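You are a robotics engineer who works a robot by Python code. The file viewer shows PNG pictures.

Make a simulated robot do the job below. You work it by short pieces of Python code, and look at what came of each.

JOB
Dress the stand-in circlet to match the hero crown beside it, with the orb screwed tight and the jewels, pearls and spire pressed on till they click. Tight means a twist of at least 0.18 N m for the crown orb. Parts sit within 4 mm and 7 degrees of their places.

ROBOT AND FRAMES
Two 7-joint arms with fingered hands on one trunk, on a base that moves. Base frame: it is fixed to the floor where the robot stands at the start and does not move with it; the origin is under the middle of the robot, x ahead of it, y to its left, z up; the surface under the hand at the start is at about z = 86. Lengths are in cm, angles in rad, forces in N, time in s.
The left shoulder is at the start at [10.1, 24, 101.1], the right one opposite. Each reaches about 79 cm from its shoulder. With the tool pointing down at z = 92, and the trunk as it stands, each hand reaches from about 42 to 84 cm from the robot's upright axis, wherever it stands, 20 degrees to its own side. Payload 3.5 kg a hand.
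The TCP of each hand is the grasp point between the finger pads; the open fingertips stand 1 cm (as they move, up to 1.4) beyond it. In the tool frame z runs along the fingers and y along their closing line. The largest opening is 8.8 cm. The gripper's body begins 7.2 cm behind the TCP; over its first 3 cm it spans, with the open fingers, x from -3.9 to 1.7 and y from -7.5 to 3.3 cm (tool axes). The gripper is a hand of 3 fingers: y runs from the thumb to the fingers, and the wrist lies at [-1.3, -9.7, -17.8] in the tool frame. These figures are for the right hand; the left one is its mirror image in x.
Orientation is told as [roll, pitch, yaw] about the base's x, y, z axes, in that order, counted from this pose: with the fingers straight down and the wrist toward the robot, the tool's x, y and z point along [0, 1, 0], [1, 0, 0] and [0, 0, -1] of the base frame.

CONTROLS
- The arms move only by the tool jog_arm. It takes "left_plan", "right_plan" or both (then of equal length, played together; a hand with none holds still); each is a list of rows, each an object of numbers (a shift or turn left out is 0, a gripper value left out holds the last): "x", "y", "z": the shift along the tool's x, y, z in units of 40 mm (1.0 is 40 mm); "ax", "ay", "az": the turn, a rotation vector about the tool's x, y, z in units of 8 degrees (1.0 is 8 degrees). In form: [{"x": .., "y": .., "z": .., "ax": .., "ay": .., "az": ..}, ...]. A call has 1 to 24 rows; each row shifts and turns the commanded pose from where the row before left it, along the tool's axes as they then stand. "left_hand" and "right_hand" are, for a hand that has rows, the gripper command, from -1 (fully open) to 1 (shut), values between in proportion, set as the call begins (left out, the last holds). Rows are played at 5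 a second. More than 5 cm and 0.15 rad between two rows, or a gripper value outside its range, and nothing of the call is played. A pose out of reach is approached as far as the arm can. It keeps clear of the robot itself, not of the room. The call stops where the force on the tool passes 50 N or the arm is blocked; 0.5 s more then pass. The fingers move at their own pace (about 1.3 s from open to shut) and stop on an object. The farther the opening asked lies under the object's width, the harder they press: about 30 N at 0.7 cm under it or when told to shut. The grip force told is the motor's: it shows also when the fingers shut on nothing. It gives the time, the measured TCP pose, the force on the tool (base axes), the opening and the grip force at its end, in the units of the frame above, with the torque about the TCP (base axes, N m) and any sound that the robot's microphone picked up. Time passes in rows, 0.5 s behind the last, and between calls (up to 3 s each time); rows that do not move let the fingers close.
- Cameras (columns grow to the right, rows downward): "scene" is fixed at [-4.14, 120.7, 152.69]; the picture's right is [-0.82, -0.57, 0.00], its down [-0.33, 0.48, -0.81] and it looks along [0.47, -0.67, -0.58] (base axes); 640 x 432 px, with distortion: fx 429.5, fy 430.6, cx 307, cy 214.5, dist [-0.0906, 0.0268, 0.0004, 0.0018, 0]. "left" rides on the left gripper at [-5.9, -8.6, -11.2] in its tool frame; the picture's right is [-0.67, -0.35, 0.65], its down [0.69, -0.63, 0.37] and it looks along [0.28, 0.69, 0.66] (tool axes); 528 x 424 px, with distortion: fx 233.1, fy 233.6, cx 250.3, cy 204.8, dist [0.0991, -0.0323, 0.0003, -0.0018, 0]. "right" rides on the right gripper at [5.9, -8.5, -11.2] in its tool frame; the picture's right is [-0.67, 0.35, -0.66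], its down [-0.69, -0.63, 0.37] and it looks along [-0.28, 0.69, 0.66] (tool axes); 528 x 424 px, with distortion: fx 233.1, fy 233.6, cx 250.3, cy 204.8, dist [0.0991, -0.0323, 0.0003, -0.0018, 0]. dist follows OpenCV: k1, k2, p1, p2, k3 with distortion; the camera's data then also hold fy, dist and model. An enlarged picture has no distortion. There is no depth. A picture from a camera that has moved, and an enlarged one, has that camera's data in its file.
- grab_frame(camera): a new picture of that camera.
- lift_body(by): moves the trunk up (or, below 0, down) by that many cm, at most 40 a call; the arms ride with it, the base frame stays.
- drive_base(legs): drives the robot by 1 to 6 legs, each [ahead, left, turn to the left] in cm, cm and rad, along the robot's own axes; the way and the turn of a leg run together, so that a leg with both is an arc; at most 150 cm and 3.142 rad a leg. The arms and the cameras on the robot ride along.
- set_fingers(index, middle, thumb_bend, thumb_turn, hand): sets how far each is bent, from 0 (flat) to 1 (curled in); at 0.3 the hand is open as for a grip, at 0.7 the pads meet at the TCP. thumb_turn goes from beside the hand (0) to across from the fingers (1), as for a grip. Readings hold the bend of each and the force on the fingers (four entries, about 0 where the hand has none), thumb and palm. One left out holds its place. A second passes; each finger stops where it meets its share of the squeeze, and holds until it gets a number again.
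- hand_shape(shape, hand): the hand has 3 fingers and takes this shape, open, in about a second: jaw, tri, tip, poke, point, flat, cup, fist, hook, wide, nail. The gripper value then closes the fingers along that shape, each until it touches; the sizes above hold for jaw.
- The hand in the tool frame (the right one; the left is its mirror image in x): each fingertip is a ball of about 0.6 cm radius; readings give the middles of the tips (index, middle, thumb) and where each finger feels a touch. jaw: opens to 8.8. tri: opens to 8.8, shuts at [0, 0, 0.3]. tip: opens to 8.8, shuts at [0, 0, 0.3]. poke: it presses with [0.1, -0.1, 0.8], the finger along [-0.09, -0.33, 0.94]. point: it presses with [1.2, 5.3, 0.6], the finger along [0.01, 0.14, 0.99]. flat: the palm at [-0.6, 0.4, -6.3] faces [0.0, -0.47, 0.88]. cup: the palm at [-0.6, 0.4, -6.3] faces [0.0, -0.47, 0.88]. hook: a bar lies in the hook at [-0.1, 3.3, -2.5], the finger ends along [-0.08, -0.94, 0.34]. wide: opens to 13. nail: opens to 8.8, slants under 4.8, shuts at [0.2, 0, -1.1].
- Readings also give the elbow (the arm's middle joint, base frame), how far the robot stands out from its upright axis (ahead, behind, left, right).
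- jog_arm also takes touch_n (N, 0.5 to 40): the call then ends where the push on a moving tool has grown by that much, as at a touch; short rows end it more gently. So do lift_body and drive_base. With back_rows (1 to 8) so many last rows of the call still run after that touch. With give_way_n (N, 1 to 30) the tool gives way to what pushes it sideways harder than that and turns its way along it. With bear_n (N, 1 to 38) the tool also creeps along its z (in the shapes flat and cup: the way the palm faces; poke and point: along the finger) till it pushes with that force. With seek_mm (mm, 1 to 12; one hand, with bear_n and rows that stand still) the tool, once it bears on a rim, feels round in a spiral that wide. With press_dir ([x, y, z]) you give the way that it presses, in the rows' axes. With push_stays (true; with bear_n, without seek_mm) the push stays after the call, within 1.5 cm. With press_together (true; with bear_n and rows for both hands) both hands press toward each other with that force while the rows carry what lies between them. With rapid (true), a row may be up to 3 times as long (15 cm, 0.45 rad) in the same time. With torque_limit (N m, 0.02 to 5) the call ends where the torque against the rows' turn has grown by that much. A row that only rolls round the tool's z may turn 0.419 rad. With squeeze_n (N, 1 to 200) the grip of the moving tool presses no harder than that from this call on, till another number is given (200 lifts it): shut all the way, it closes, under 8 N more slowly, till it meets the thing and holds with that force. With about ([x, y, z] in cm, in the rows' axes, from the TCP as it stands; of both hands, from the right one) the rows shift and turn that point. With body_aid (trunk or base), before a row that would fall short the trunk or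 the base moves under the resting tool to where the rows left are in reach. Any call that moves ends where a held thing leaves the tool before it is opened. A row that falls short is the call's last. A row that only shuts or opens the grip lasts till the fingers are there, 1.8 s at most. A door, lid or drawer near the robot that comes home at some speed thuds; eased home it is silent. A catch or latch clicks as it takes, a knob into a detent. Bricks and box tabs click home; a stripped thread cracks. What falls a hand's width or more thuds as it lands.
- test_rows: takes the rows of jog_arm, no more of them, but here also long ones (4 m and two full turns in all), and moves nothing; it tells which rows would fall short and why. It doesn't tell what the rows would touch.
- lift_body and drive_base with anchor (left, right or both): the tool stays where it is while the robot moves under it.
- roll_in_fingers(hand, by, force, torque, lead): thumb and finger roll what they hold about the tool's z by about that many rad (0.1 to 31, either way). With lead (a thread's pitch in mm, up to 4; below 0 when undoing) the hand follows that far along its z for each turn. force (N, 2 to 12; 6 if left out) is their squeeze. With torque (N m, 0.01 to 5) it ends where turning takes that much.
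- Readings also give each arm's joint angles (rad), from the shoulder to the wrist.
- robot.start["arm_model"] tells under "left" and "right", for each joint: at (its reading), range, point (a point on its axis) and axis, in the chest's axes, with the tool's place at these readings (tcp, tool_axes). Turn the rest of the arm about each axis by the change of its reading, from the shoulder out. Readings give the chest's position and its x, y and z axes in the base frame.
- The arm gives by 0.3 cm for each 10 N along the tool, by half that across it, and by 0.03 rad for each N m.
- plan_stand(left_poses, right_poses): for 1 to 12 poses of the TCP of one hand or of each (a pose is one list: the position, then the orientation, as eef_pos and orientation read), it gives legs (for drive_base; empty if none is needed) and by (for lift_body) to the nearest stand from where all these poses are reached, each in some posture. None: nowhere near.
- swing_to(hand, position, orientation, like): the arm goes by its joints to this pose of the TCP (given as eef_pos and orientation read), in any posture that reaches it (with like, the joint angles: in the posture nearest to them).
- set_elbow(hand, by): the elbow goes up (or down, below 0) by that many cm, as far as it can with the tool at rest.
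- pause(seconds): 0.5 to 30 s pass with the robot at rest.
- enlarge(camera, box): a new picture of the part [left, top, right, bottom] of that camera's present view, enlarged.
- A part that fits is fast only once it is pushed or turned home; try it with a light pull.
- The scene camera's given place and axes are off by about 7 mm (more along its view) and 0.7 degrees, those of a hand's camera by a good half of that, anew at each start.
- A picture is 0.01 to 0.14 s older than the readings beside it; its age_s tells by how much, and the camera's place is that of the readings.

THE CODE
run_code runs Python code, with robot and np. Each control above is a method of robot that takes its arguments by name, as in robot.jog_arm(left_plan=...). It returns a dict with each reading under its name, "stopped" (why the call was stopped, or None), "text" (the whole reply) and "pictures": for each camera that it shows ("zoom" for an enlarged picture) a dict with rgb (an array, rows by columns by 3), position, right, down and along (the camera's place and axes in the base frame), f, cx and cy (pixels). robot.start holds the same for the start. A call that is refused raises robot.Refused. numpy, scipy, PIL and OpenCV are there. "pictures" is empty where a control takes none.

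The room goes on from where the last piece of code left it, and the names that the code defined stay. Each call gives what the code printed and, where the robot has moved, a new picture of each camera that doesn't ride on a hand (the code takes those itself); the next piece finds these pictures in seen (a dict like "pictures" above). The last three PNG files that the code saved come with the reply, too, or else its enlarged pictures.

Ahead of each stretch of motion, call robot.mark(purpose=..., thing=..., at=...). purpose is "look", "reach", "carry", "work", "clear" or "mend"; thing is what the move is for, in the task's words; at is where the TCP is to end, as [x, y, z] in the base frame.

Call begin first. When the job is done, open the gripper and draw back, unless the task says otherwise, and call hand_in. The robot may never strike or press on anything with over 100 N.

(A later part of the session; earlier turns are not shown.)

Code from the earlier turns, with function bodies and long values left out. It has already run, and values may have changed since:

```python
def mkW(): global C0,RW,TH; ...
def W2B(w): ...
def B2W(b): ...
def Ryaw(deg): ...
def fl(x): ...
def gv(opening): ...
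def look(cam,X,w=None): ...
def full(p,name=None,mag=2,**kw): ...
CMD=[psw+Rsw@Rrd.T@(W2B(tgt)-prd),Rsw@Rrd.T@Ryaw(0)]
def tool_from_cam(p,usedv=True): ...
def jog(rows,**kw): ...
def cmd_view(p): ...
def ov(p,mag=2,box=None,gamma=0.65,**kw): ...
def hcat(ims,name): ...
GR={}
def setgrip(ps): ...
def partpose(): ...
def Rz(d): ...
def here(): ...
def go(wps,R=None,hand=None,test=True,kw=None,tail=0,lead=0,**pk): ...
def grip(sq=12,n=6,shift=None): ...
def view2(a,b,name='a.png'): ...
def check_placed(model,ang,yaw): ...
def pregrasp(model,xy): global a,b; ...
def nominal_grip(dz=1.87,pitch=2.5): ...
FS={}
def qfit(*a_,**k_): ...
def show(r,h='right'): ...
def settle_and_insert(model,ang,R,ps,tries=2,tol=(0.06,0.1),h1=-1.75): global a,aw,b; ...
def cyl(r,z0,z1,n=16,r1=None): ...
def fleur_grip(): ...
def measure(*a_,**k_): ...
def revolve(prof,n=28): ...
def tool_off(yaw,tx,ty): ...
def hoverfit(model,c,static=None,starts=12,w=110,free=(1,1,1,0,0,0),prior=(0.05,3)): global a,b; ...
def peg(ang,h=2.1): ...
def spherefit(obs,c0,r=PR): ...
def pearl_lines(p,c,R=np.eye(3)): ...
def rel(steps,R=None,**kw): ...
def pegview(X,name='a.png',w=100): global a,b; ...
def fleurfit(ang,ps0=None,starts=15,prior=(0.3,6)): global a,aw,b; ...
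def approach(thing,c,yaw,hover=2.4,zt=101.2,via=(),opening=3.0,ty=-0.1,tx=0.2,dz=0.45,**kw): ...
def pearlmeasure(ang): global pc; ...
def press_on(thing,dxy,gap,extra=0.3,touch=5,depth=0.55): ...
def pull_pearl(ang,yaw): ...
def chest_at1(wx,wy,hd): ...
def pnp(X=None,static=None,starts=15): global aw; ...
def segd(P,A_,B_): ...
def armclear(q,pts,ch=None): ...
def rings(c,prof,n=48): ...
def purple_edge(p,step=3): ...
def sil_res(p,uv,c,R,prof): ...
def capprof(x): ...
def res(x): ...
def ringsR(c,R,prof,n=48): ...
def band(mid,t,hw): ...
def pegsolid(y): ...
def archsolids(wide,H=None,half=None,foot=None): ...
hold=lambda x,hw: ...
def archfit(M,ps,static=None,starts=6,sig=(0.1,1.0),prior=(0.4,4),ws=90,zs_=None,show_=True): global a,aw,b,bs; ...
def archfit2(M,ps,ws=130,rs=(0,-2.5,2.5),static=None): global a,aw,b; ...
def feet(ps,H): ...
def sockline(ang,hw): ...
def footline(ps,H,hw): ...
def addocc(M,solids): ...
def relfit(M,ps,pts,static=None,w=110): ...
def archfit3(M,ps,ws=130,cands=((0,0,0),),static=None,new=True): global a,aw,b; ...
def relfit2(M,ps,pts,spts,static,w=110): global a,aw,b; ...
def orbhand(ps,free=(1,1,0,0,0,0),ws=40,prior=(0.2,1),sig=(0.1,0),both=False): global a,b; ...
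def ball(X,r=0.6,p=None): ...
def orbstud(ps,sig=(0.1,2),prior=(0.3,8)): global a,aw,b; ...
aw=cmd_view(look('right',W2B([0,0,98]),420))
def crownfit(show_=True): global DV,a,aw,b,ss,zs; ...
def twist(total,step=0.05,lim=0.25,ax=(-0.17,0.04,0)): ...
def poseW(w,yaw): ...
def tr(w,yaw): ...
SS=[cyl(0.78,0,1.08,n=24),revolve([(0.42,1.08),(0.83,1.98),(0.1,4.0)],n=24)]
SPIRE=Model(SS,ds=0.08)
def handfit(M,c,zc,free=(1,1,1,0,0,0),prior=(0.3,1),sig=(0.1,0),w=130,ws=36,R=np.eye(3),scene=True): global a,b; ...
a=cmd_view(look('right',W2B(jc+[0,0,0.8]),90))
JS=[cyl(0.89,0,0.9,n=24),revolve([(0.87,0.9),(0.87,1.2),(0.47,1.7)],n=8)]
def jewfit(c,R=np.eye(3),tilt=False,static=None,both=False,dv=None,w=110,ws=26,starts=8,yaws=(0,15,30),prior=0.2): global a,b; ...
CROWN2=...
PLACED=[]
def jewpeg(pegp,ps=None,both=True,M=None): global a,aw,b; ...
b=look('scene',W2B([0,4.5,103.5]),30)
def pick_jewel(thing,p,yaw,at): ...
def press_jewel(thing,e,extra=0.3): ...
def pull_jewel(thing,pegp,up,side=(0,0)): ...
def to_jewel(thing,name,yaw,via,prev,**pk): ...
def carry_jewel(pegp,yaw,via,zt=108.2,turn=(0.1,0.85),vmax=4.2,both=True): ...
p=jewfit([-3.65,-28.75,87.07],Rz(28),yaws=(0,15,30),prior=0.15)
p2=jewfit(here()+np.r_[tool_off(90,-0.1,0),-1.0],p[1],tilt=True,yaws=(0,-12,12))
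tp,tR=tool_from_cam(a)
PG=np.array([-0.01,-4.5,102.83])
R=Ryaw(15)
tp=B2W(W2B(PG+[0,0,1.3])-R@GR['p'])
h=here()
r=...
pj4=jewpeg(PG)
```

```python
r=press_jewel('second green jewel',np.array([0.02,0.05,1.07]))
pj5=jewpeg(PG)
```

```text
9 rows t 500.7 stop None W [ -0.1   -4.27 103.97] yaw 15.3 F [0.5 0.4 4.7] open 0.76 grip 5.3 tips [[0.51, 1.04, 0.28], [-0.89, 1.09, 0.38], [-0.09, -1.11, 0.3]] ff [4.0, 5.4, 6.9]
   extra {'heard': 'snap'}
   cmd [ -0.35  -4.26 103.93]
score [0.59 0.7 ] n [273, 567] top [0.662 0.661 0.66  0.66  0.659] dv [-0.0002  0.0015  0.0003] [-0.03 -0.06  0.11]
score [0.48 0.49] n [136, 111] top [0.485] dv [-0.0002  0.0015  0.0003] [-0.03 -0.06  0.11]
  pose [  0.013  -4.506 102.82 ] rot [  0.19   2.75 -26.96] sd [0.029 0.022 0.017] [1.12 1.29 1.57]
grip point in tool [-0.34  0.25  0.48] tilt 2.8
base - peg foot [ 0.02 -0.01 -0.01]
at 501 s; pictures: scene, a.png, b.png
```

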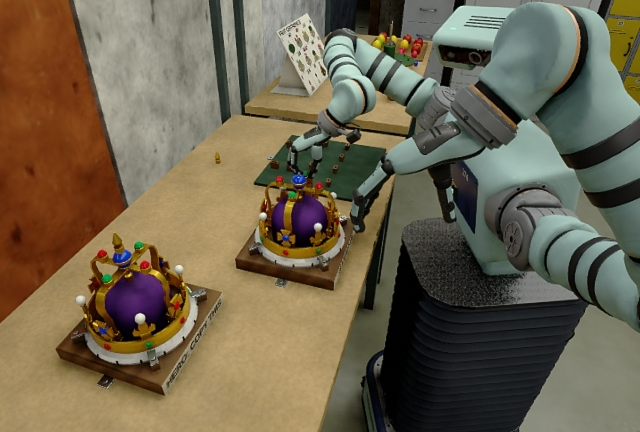

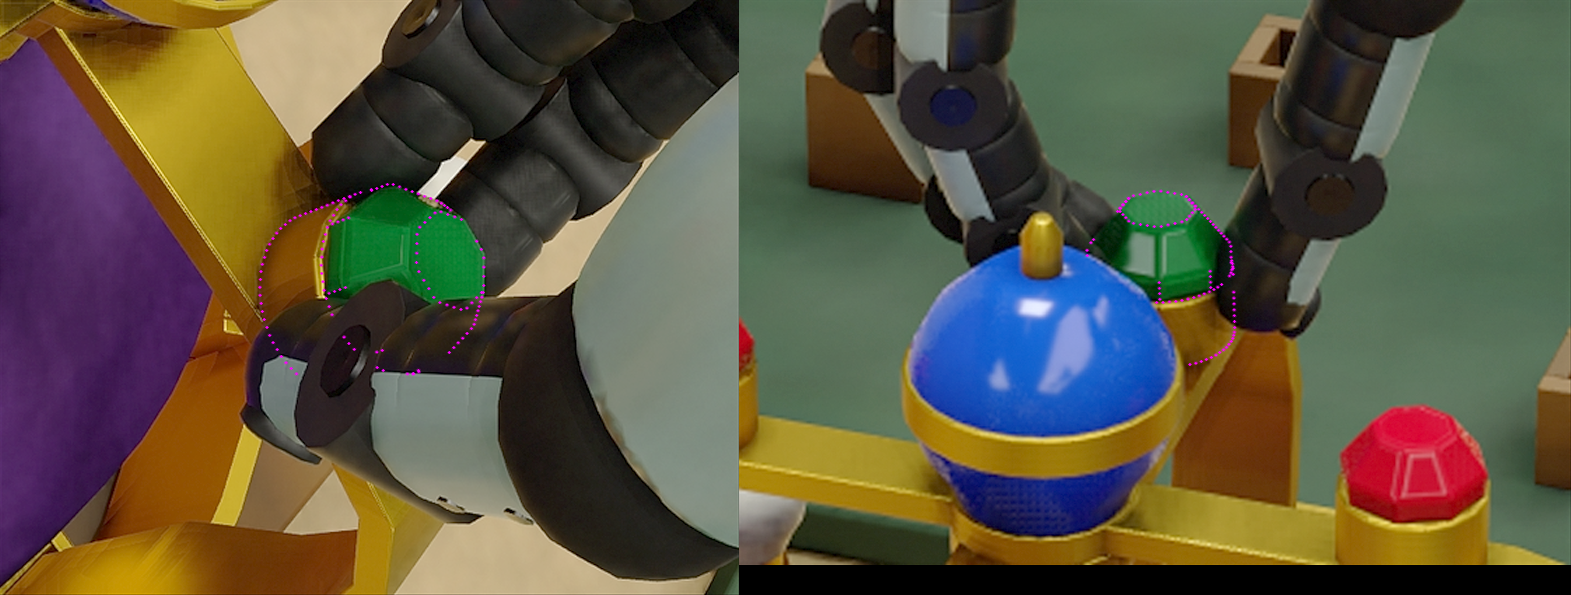

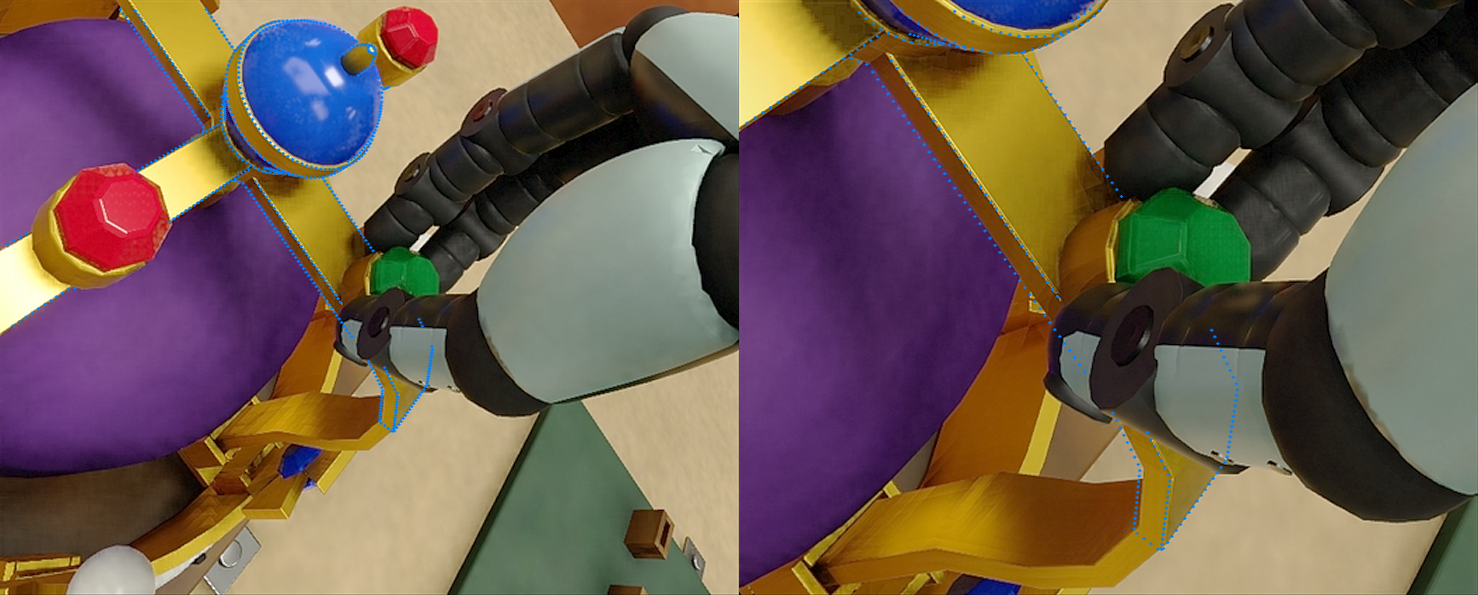

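```python
r=pull_jewel('second green jewel',PG,0.5)
```

```text
5 rows t 502.0 stop None W [ -0.06  -4.23 104.2 ] yaw 15.3 F [-0.1  1.2 -3.4] open 0.71 grip 5.0 tips [[0.51, 1.04, 0.28], [-0.9, 1.09, 0.42], [-0.09, -1.11, 0.3]] ff [3.2, 4.3, 5.6]
   cmd [ -0.35  -4.26 104.43]
at 502 s; pictures: scene, a.png
```

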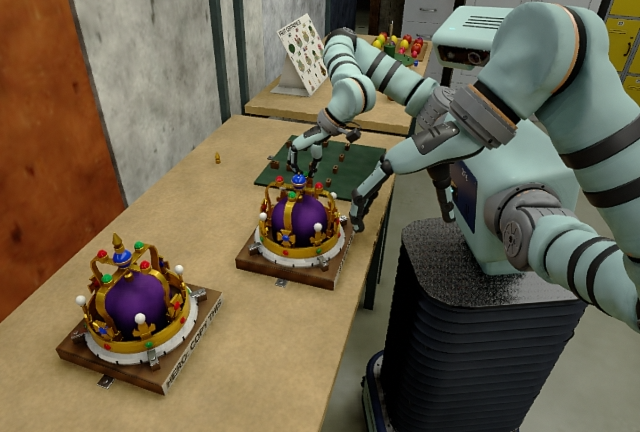

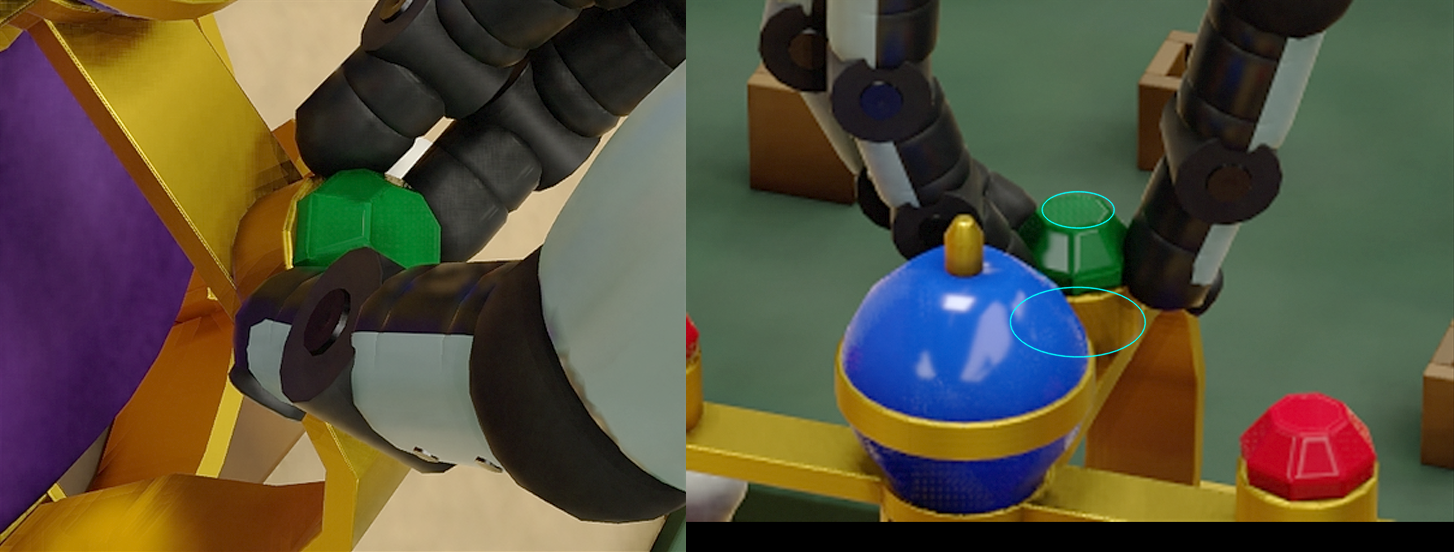

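```python
PLACED.append(PG+[0,0,0.02]); CMD[0]=CMD[0]+RW@np.array([0.12,0,-0.05])
h=here(); robot.mark(purpose='clear',thing='second green jewel',at=fl(W2B([h[0],h[1],107.0])))
r=go([[h[0],h[1],107.0]],hand=gv(3.1),lead=2,v0=0.5,vend=2.0,acc=0.8)
sc=np.array([38.35,-32.08,86.07]); xy=sc[:2]+tool_off(10,0.05,0); robot.mark(purpose='reach',thing='spire',at=fl(W2B([*xy,87.15])))
r=go([[h[0]+1,h[1]-1.5,107.8],[14,-14,106],[*xy,96.5],[*xy,91.7]],Ryaw(10),blend=[1.2,6,3.5],v0=2.0,vend=0.4,acc=1.0,turn=(0.05,0.6),tail=1)
def spirefit(c,R=np.eye(3),tilt=False,both=False,static=None,dv=None,prior=0.15,w=140,ws=34):
    global a,b
    X=W2B(np.array(c)+[0,0,1.6]); a=cmd_view(look('right',X,w)); b=look('scene',X,ws)
    if dv is not None: a['dv']=dv
    p,_=qfit([a,b] if both else [a],SPIRE,(np.array(c,float),R),static=static,dv0=dv,starts=25,prior=(prior,8),free=(1,1,1,tilt,tilt,0),fixdv=True,sig=(0.1,2.5),ranges=(0.25,0.14,0.09,0.05,0.03)); print(FS['t'].strip())
    tp,tR=tool_from_cam(a); g=tR.T@(W2B(p[0]+p[1]@[0,0,0.78])-tp); print('grip point in tool',np.round(g,2),'tilt %.1f'%np.degrees(np.arccos(min(1,p[1][2,2]))))
    hcat([ov(a,1.4),ov(b,1.3) if both else full(b,None,1.3,step=0)],'a.png'); return p,g
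sp,g=spirefit(sc)
```

```text
5 rows t 504.5 stop None W [ -0.23  -4.19 106.96] yaw 15.4 F [ 0.4 -0.1  0.2] open 3.04 grip 0.0 tips [[0.51, 2.2, 0.38], [-0.88, 2.15, 0.25], [-0.07, -2.18, 0.3]] ff [0.0, 0.0, 0.1]
   cmd [ -0.23  -4.26 107.  ]
18 rows t 508.9 stop None W [ 38.47 -32.1   91.93] yaw 10.3 F [ 0.1 -0.3  0.2] open 3.04 grip 0.0 tips [[0.51, 2.2, 0.38], [-0.88, 2.15, 0.25], [-0.07, -2.18, 0.3]] ff [0.1, 0.1, 0.0]
   cmd [ 38.34 -32.03  91.7 ]
score [0.67] n [252] top [0.667 0.667 0.667 0.667 0.667] dv [0. 0. 0.] [0. 0. 0.]
  pose [ 38.289 -32.068  85.995] rot [0. 0. 0.] sd [0.037 0.019 0.064] [0. 0. 0.]
grip point in tool [ 0.   -0.11  5.03] tilt 0.0
at 509 s; pictures: scene, a.png
```

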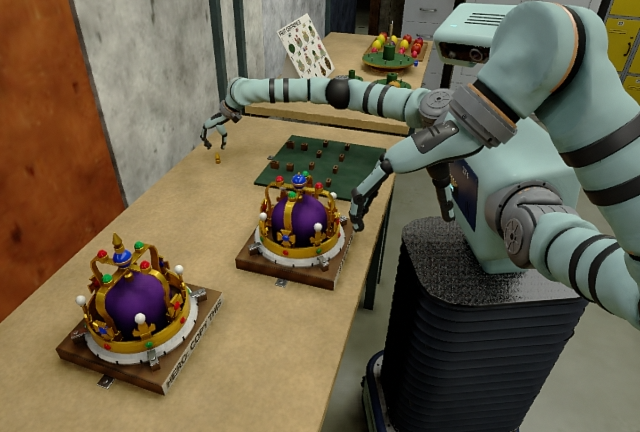

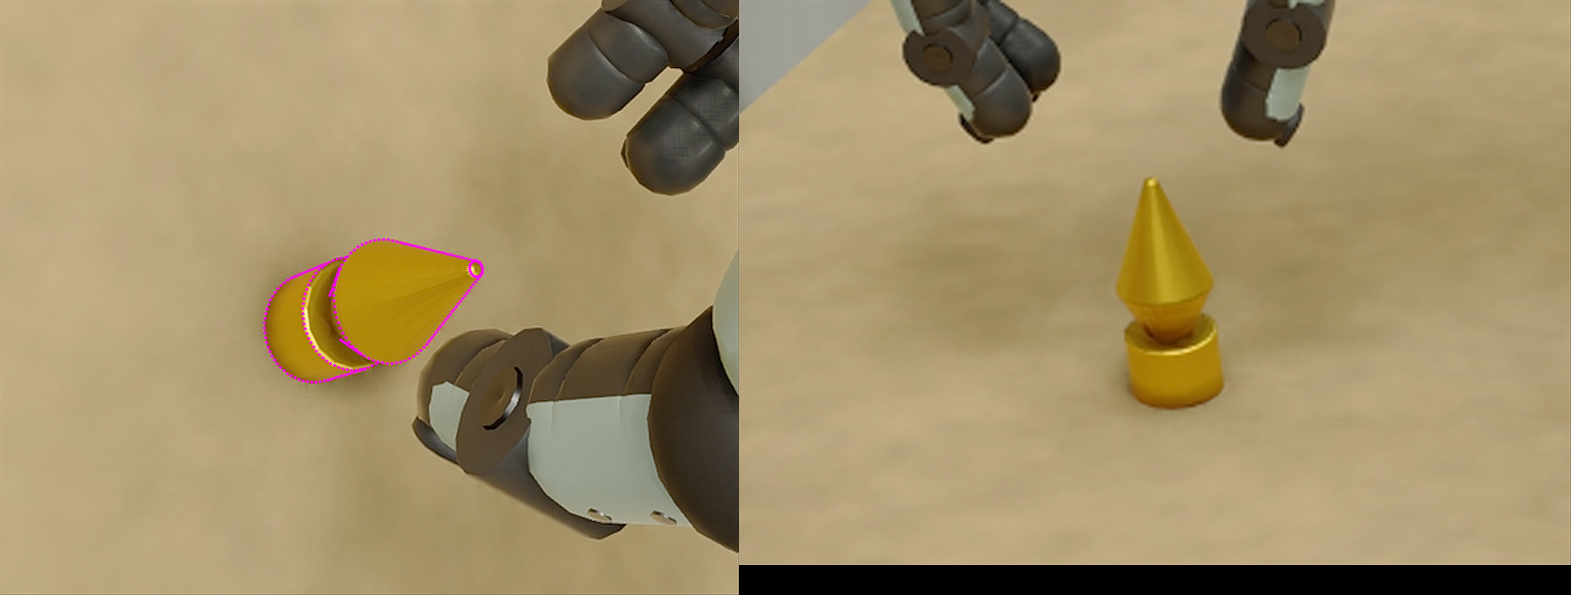

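```python
tp,tR=tool_from_cam(a); d=RW.T@(tR@(g-[-0.08,0.0,0.38])); h=here(); print(d)
r=go([h+[d[0],d[1],-1.0],h+d],v0=0.5,vend=0.25,acc=0.45,blend=0.8,kw={'touch_n':3})
sp1,g=spirefit(sp[0])
```

```text
[-0.10616567  0.06885975 -4.65233188]
6 rows t 511.2 stop None W [ 38.35 -32.03  87.19] yaw 10.3 F [-0.3  0.1  0.3] open 3.04 grip 0.0 tips [[0.51, 2.2, 0.38], [-0.88, 2.15, 0.25], [-0.07, -2.18, 0.3]] ff [0.0, 0.1, 0.0]
   cmd [ 38.24 -31.96  87.05]
score [0.63] n [249] top [0.629 0.629 0.629 0.629 0.629] dv [0. 0. 0.] [0. 0. 0.]
  pose [ 38.278 -32.132  85.956] rot [0. 0. 0.] sd [0.041 0.022 0.05 ] [0. 0. 0.]
grip point in tool [-0.18 -0.03  0.36] tilt 0.0
at 511 s; pictures: scene, a.png
```

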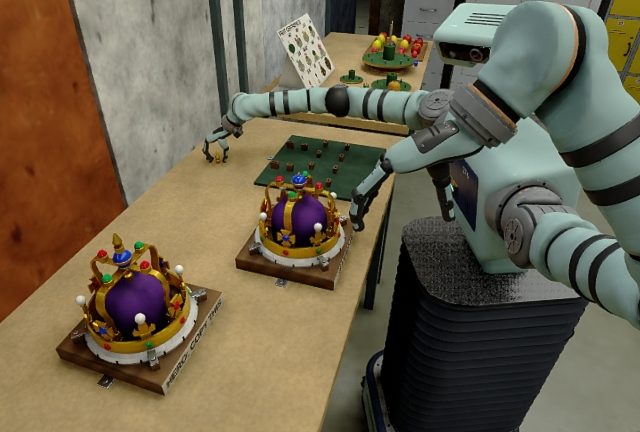

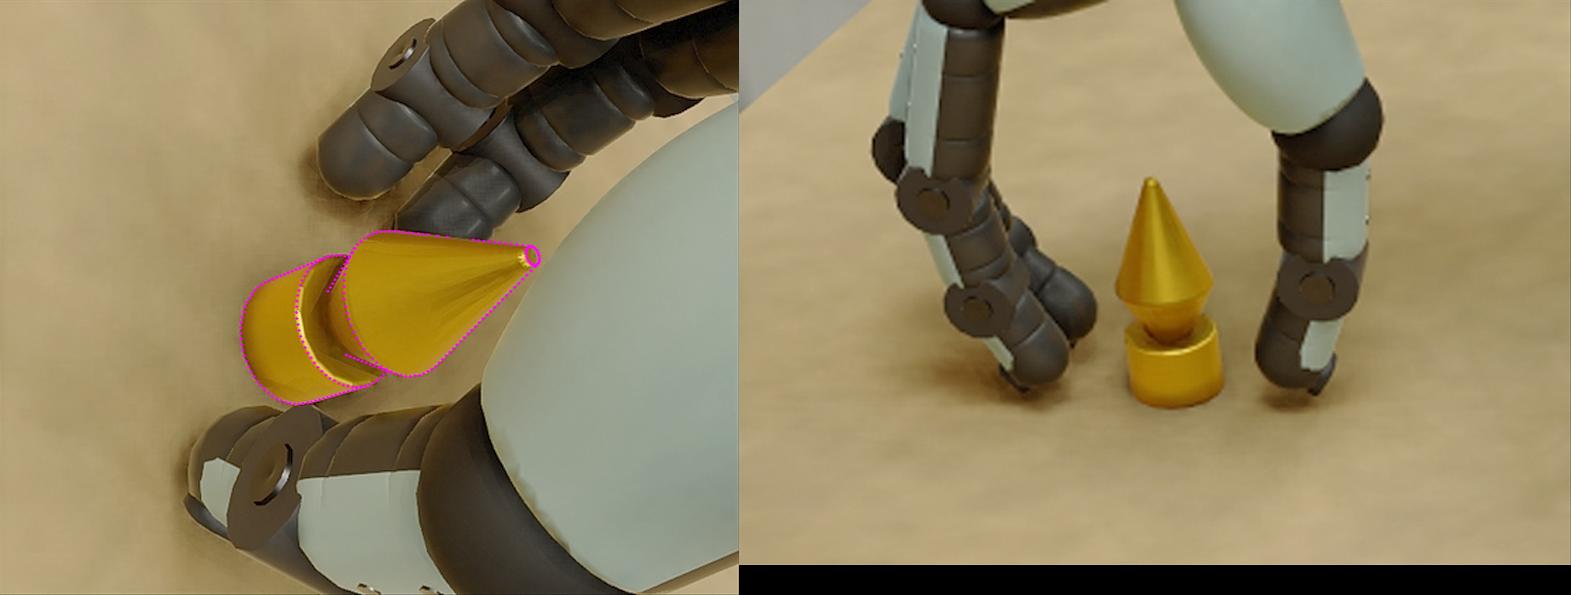

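```python
tp,tR=tool_from_cam(a); sh=RW.T@(tR@(g-[-0.06,0.0,0.27])); print(sh)
r=grip(5.2,7,shift=sh); print(r['right_touch'])
sp2,g=spirefit(sp1[0],tilt=True)
assert FS['s'].min()>0.45 and abs(g[0]+0.1)<0.3
robot.mark(purpose='carry',thing='spire',at=fl(W2B([0,0,107.3])))
h=here(); r=go([h+[0,0,2],h+[-0.3,0.2,4]],v0=0.3,vend=1.4,acc=0.5,blend=1); print(r['right_touch'])
sp3,g=spirefit(here()+np.r_[tool_off(10,-0.1,0),-1.05],tilt=True)
```

```text
[-0.00433445 -0.12099255 -0.08635618]
7 rows t 512.9 stop None W [ 38.4  -32.08  87.17] yaw 10.3 F [0.  0.3 0.2] open 0.75 grip 4.1 tips [[0.53, 0.94, 0.47], [-0.98, 1.02, 0.3], [0.01, -1.2, 0.26]] ff [3.3, 1.5, 4.7]
   cmd [ 38.23 -32.08  86.96]
[[0.35, 0.61, 0.19], [-0.7, 0.55, 0.29], [0.01, -0.85, 0.3]]
score [0.48] n [241] top [0.474 0.474 0.474 0.474 0.473] dv [0. 0. 0.] [0. 0. 0.]
  pose [ 38.299 -32.244  85.985] rot [-0.06  0.8  -0.  ] sd [0.055 0.027 0.08 ] [0.56 0.88 0.  ]
grip point in tool [-0.16 -0.01  0.28] tilt 0.8
4 rows t 514.1 stop None W [ 37.86 -31.82  91.12] yaw 10.3 F [ 0.4  0.5 -1.2] open 0.82 grip 3.7 tips [[0.53, 0.94, 0.47], [-0.98, 1.02, 0.3], [-0.02, -1.2, 0.15]] ff [2.7, 1.5, 3.8]
   cmd [ 37.93 -31.88  90.96]
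[[0.31, 0.58, 0.38], [-0.64, 0.74, 0.23], [-0.02, -0.75, 0.27]]
score [0.54] n [234] top [0.532 0.532 0.532 0.531 0.53 ] dv [0. 0. 0.] [0. 0. 0.]
  pose [ 37.975 -32.067  90.019] rot [-1.17 -0.05  0.  ] sd [0.054 0.026 0.078] [0.52 0.83 0.  ]
grip point in tool [-0.17  0.04  0.26] tilt 1.2
at 514 s; pictures: scene, a.png
```

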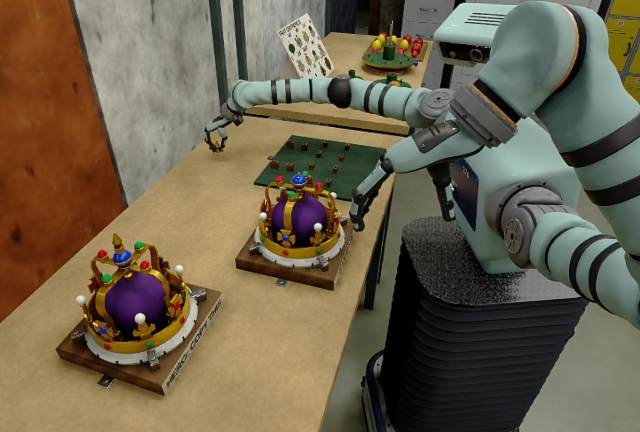

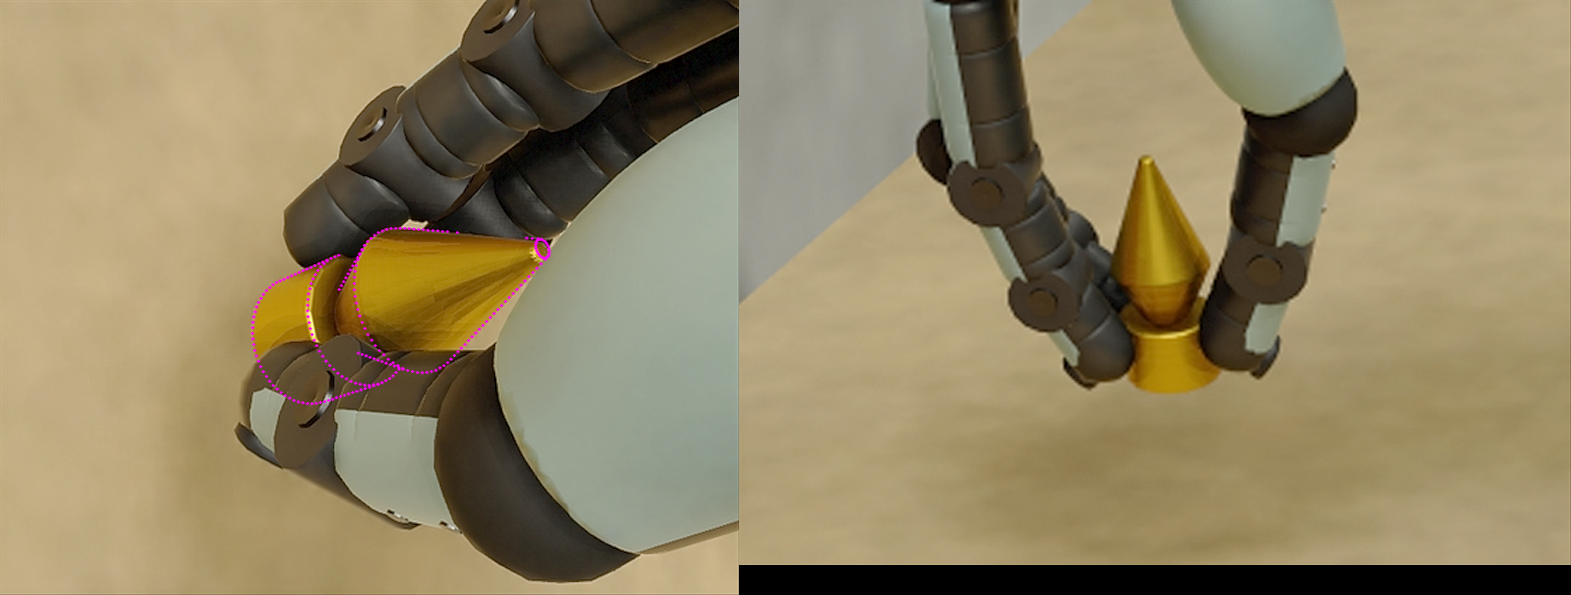

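```python
GR['p']=np.array([-0.2,0.05,1.1]); GR['R']=CMD[1].T@RW
PS=np.array([-0.02,0,106.22]); R=Ryaw(15); tp=B2W(W2B(PS+[0,0,1.35])-R@GR['p']); h=here()
r=go([[h[0]-3,h[1]+2.5,98],[10,-8,111.2],[tp[0],tp[1],111.2],tp],R,v0=1.4,vend=0.35,acc=0.8,vmax=3.8,blend=[4,6,1.8],turn=(0.3,0.85),tail=1)
def spirepeg():
    global aw
    X=W2B(PS+[0,0,0.2]); aw=cmd_view(look('right',X,280)); a0=cmd_view(look('right',X,150))
    st=addocc(CROWN2,[V+c for c in PLACED for V in JS]); ps=partpose()
    _,dv=qfit([a0,aw],static=addocc(st,[V+ps[0] for V in SS]),starts=25,sig=(0.12,0),ranges=(0.3,0.2,0.14,0.09,0.05,0.03),dvs=(0.002,0.2)); print(FS['t'].strip())
    tp,tR=tool_from_cam(a0); c0=B2W(tp+tR@GR['p'])
    p,g=spirefit(c0,tilt=True,both=True,static=st,dv=dv,w=160,ws=42); print('base - peg foot',np.round(p[0]-PS,2)); hcat([ov(aw,1.4),ov(a0,1.4)],'b.png'); return p
sp4=spirepeg()
```

```text
21 rows t 519.2 stop None W [ -0.23   0.28 108.57] yaw 15.0 F [ 0.1  0.2 -1.3] open 0.76 grip 3.2 tips [[0.53, 0.89, 0.35], [-0.87, 1.02, 0.33], [0.0, -1.35, 0.33]] ff [2.7, 1.9, 3.7]
   cmd [ -0.12   0.18 108.67]
score [0.69 0.7 ] n [539, 808] top [0.697 0.697 0.697 0.696 0.696] dv [-0.0004 -0.0001  0.0001] [-0.22  0.09  0.1 ]
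score [0.54 0.56] n [229, 235] top [0.539 0.539 0.539 0.539 0.539] dv [-0.0004 -0.0001  0.0001] [-0.22  0.09  0.1 ]
  pose [ -0.176   0.18  107.556] rot [ 1.36 -1.83 -0.02] sd [0.017 0.015 0.013] [0.37 0.4  0.  ]
grip point in tool [-0.18  0.03  0.4 ] tilt 2.3
base - peg foot [-0.16  0.18  1.34]
at 519 s; pictures: scene, a.png, b.png
```

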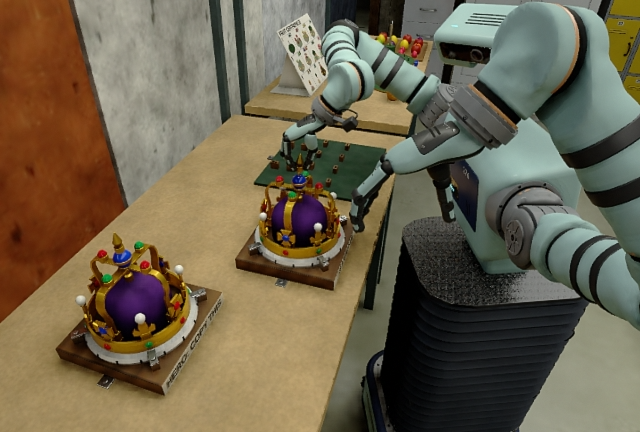

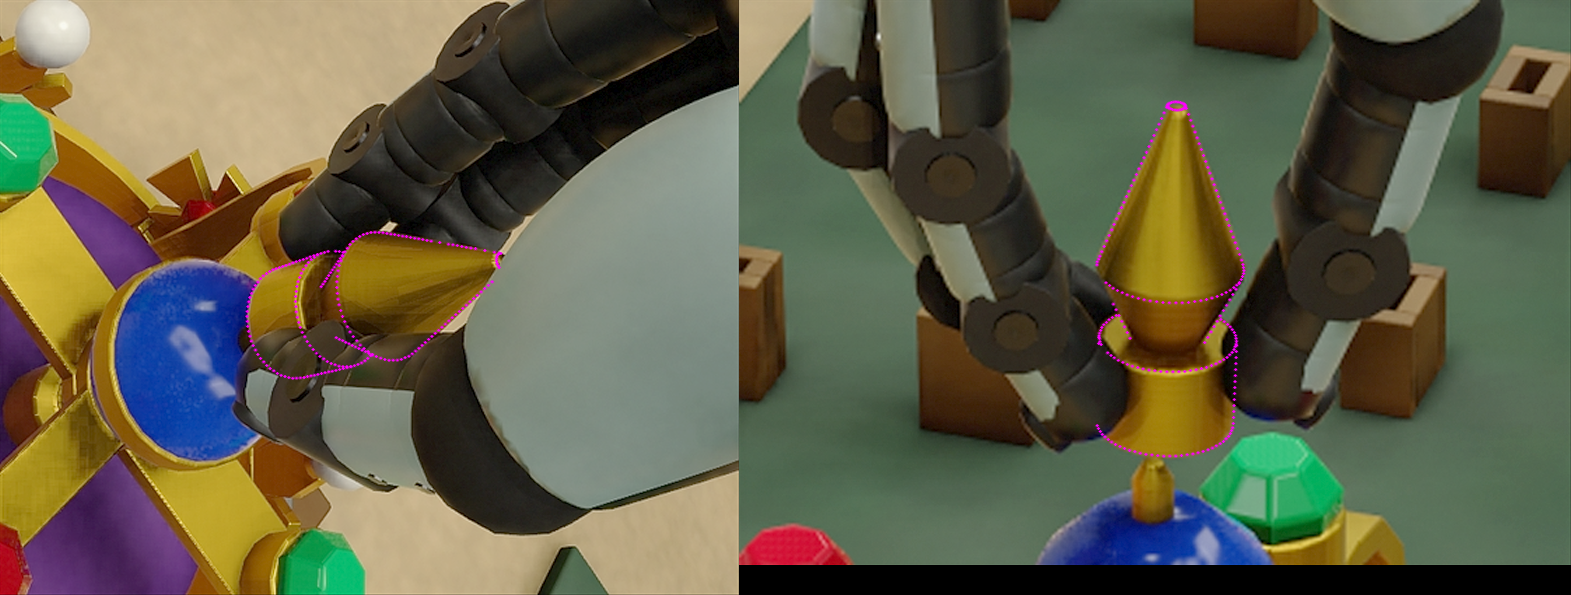

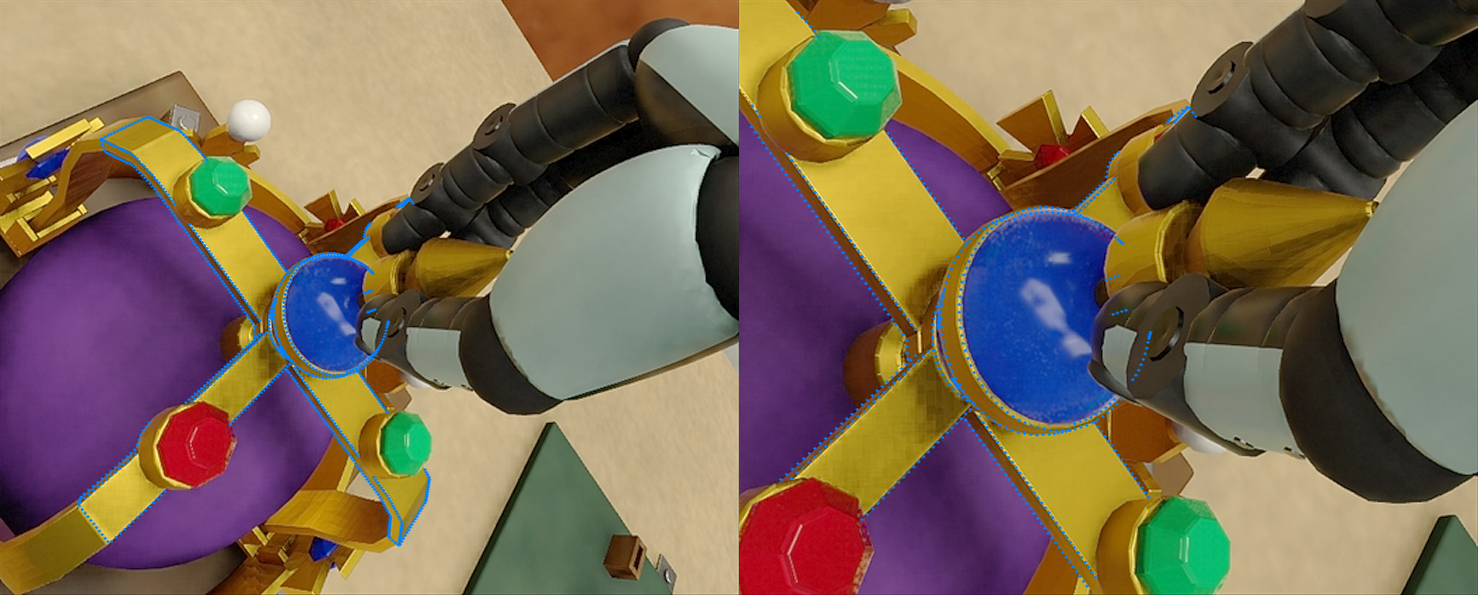

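```python
CMD[0]=tool_from_cam(a)[0]; setgrip(sp4)
robot.mark(purpose='work',thing='spire (press on)',at=fl(W2B(here()+[0.16,-0.18,-1.34])))
r=rel([[0.11,-0.12,-0.2],[0.05,-0.06,-0.2],[0,0,-0.17]]+[[0,0,-0.18]]*6,touch_n=6)
sp5=spirepeg()
```

```text
9 rows t 521.5 stop None W [  0.09   0.12 107.2 ] yaw 15.0 F [-1.6  3.2  4.1] open 0.8 grip 5.2 tips [[0.63, 0.87, 0.35], [-0.87, 1.02, 0.33], [0.0, -1.35, 0.33]] ff [4.5, 1.1, 5.7]
   extra {'heard': 'snap'}
   cmd [ -0.12   0.15 107.09]
score [0.7 0.7] n [485, 769] top [0.702 0.702 0.702 0.701 0.701] dv [-0.0011 -0.001   0.0001] [-0.09 -0.01  0.14]
score [0.56 0.6 ] n [225, 221] top [0.583 0.583 0.583 0.583 0.583] dv [-0.0011 -0.001   0.0001] [-0.09 -0.01  0.14]
  pose [ -0.011   0.04  106.271] rot [0.54 0.7  0.  ] sd [0.017 0.014 0.012] [0.36 0.4  0.  ]
grip point in tool [-0.09  0.07  0.24] tilt 0.9
base - peg foot [0.01 0.04 0.05]
at 522 s; pictures: scene, a.png, b.png
```

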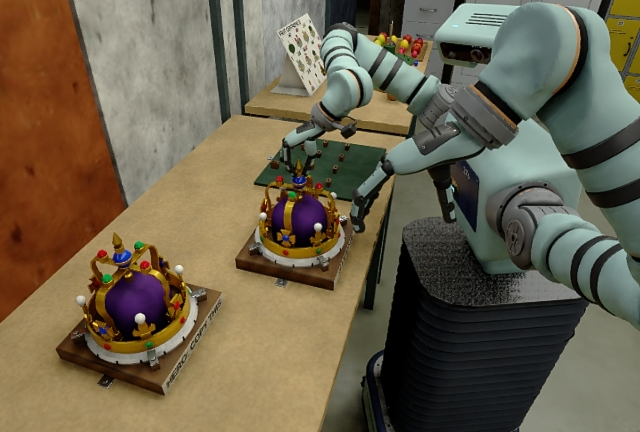

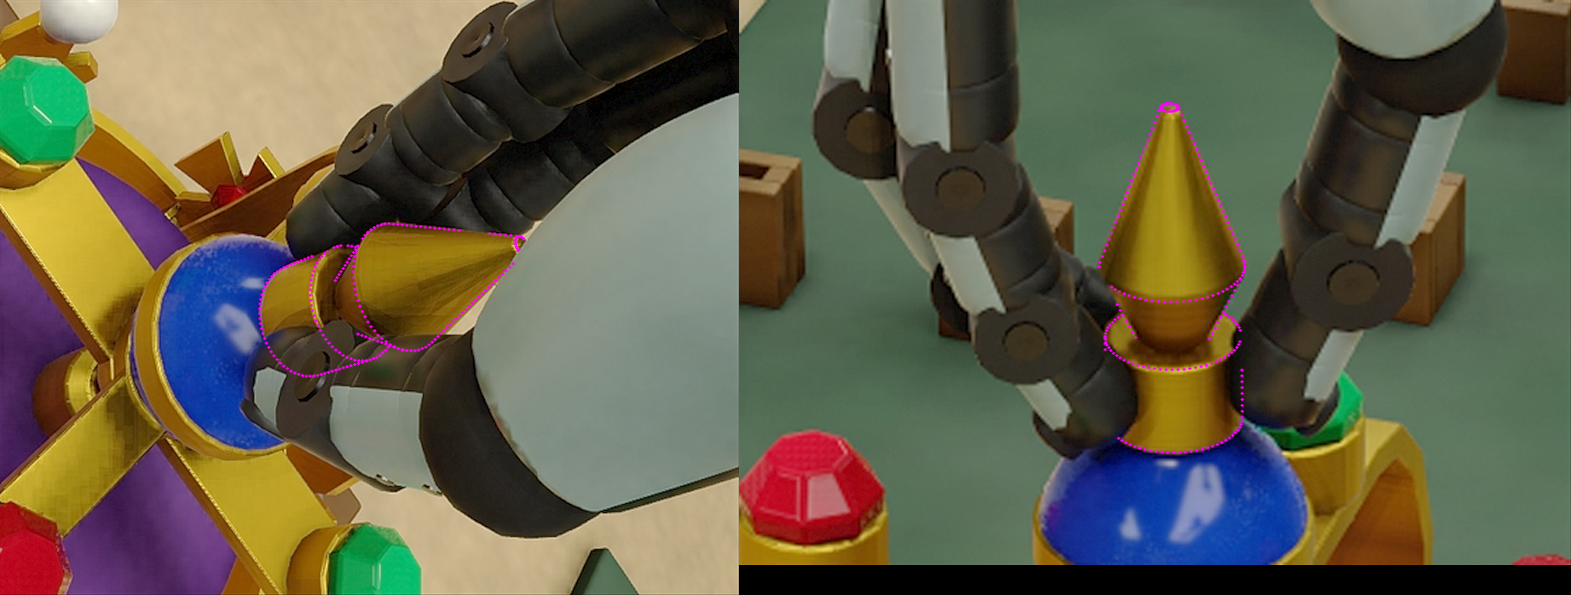

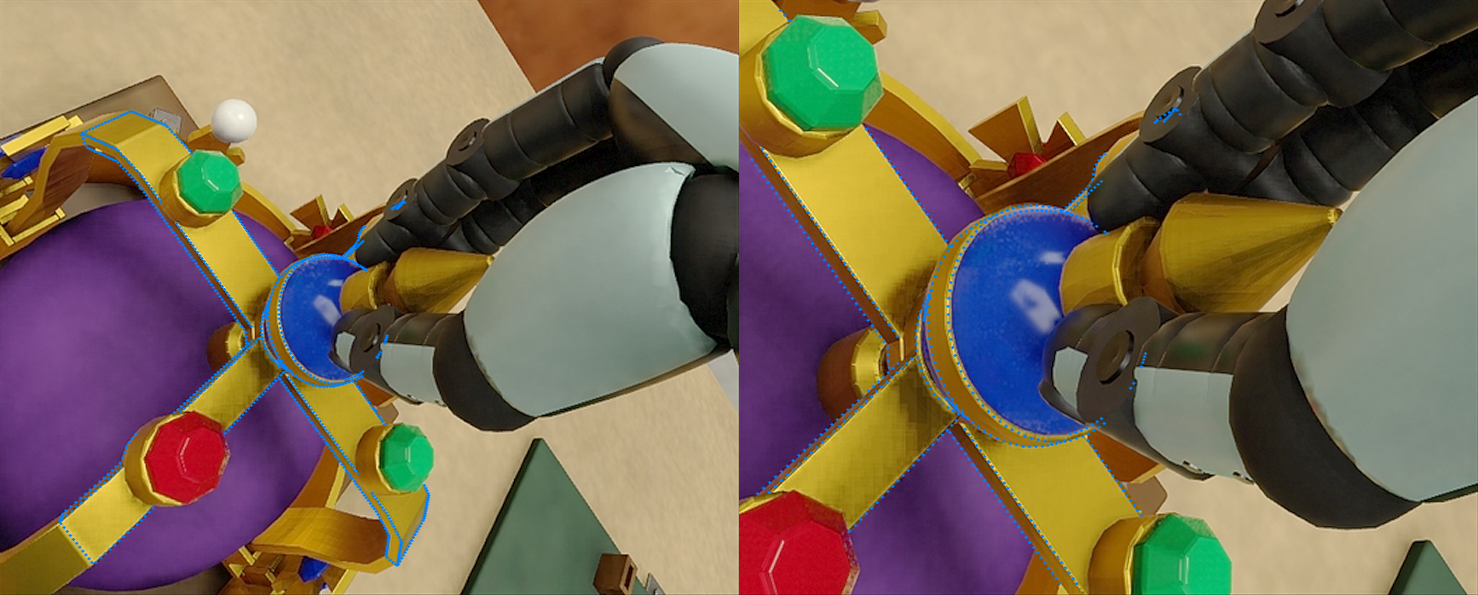

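```python
robot.mark(purpose='work',thing='spire (light pull check)',at=fl(W2B(here()+[0,0,0.42])))
r=rel([[-0.04,0.09,0.14],[0,0,0.14],[0,0,0.14],[0,0,0],[0,0,0]])
sp6=spirepeg()
```

```text
5 rows t 522.7 stop None W [  0.04   0.08 107.3 ] yaw 15.1 F [ 0.3  0.6 -1.6] open 0.69 grip 3.4 tips [[0.42, 0.94, 0.42], [-0.87, 1.02, 0.33], [0.0, -1.35, 0.33]] ff [3.6, 2.0, 3.8]
   cmd [ -0.16   0.24 107.51]
score [0.68 0.7 ] n [500, 770] top [0.699 0.698 0.698 0.698 0.698] dv [-0.0009 -0.0011 -0.0004] [-0.06 -0.03 -0.02]
score [0.56 0.59] n [235, 226] top [0.57  0.57  0.57  0.569 0.568] dv [-0.0009 -0.0011 -0.0004] [-0.06 -0.03 -0.02]
  pose [  0.003   0.044 106.246] rot [0.53 0.34 0.  ] sd [0.016 0.013 0.012] [0.35 0.36 0.  ]
grip point in tool [-0.17  0.11  0.43] tilt 0.6
base - peg foot [0.02 0.04 0.03]
at 523 s; pictures: scene, a.png, b.png
```

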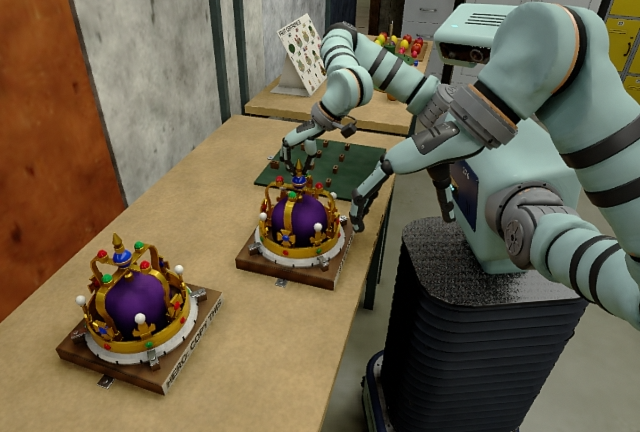

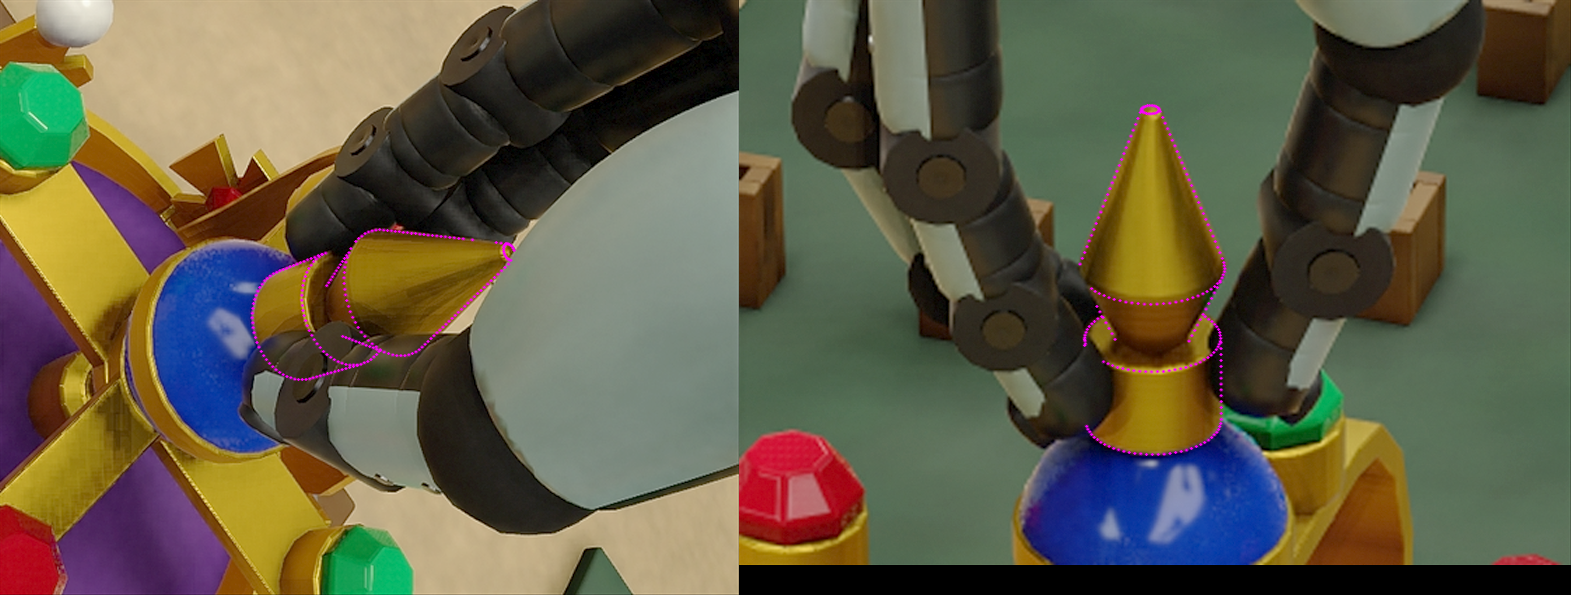

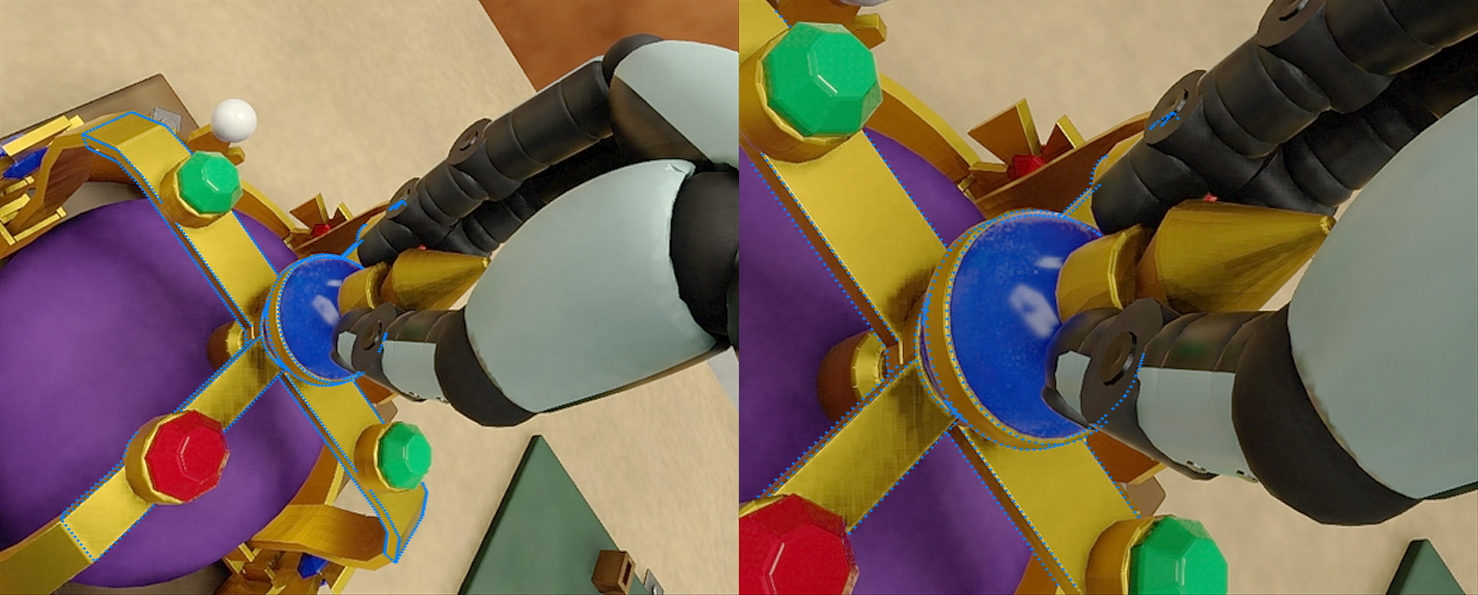

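```python
h=here(); robot.mark(purpose='clear',thing='spire',at=fl(W2B([0,-22,116])))
r=go([[h[0],h[1],112.4]],hand=gv(3.6),lead=2,v0=0.5,vend=2.2,acc=0.8)
r=go([[h[0],h[1]-1,115],[0,-22,116]],Ryaw(62),hand=-1,blend=2.5,v0=2.0,vend=0.6,vmax=3.2,turn=(0.1,0.95),tail=1)
aw=cmd_view(look('right',W2B([0,0,99]),200)); b=look('scene',W2B([0,0,99]),150); bh=look('scene',W2B([21.06,32.95,99]),205)
hcat([full(bh,None,1.3,step=0),full(b,None,1.3,step=0)],'a.png'); full(aw,'b.png',2,step=0)
full(cmd_view(look('right',W2B([0,0,99]),520)),'c.png',2,step=0)
```

```text
5 rows t 525.4 stop None W [ -0.07   0.05 112.27] yaw 15.1 F [-0.6 -0.1  0.4] open 3.49 grip 0.1 tips [[0.42, 2.32, 0.31], [-0.92, 2.33, 0.36], [0.1, -2.5, 0.33]] ff [0.0, 0.1, 0.0]
   cmd [ -0.16   0.24 112.4 ]
11 rows t 528.4 stop None W [  0.14 -22.11 116.07] yaw 62.1 F [0.2 0.3 0.3] open 8.49 grip 0.0 tips [[0.58, 4.86, 0.22], [-0.9, 5.03, 0.31], [0.03, -4.96, 0.11]] ff [0.1, 0.0, 0.0]
   cmd [  0. -22. 116.]
at 528 s; pictures: scene, a.png, b.png, c.png
```

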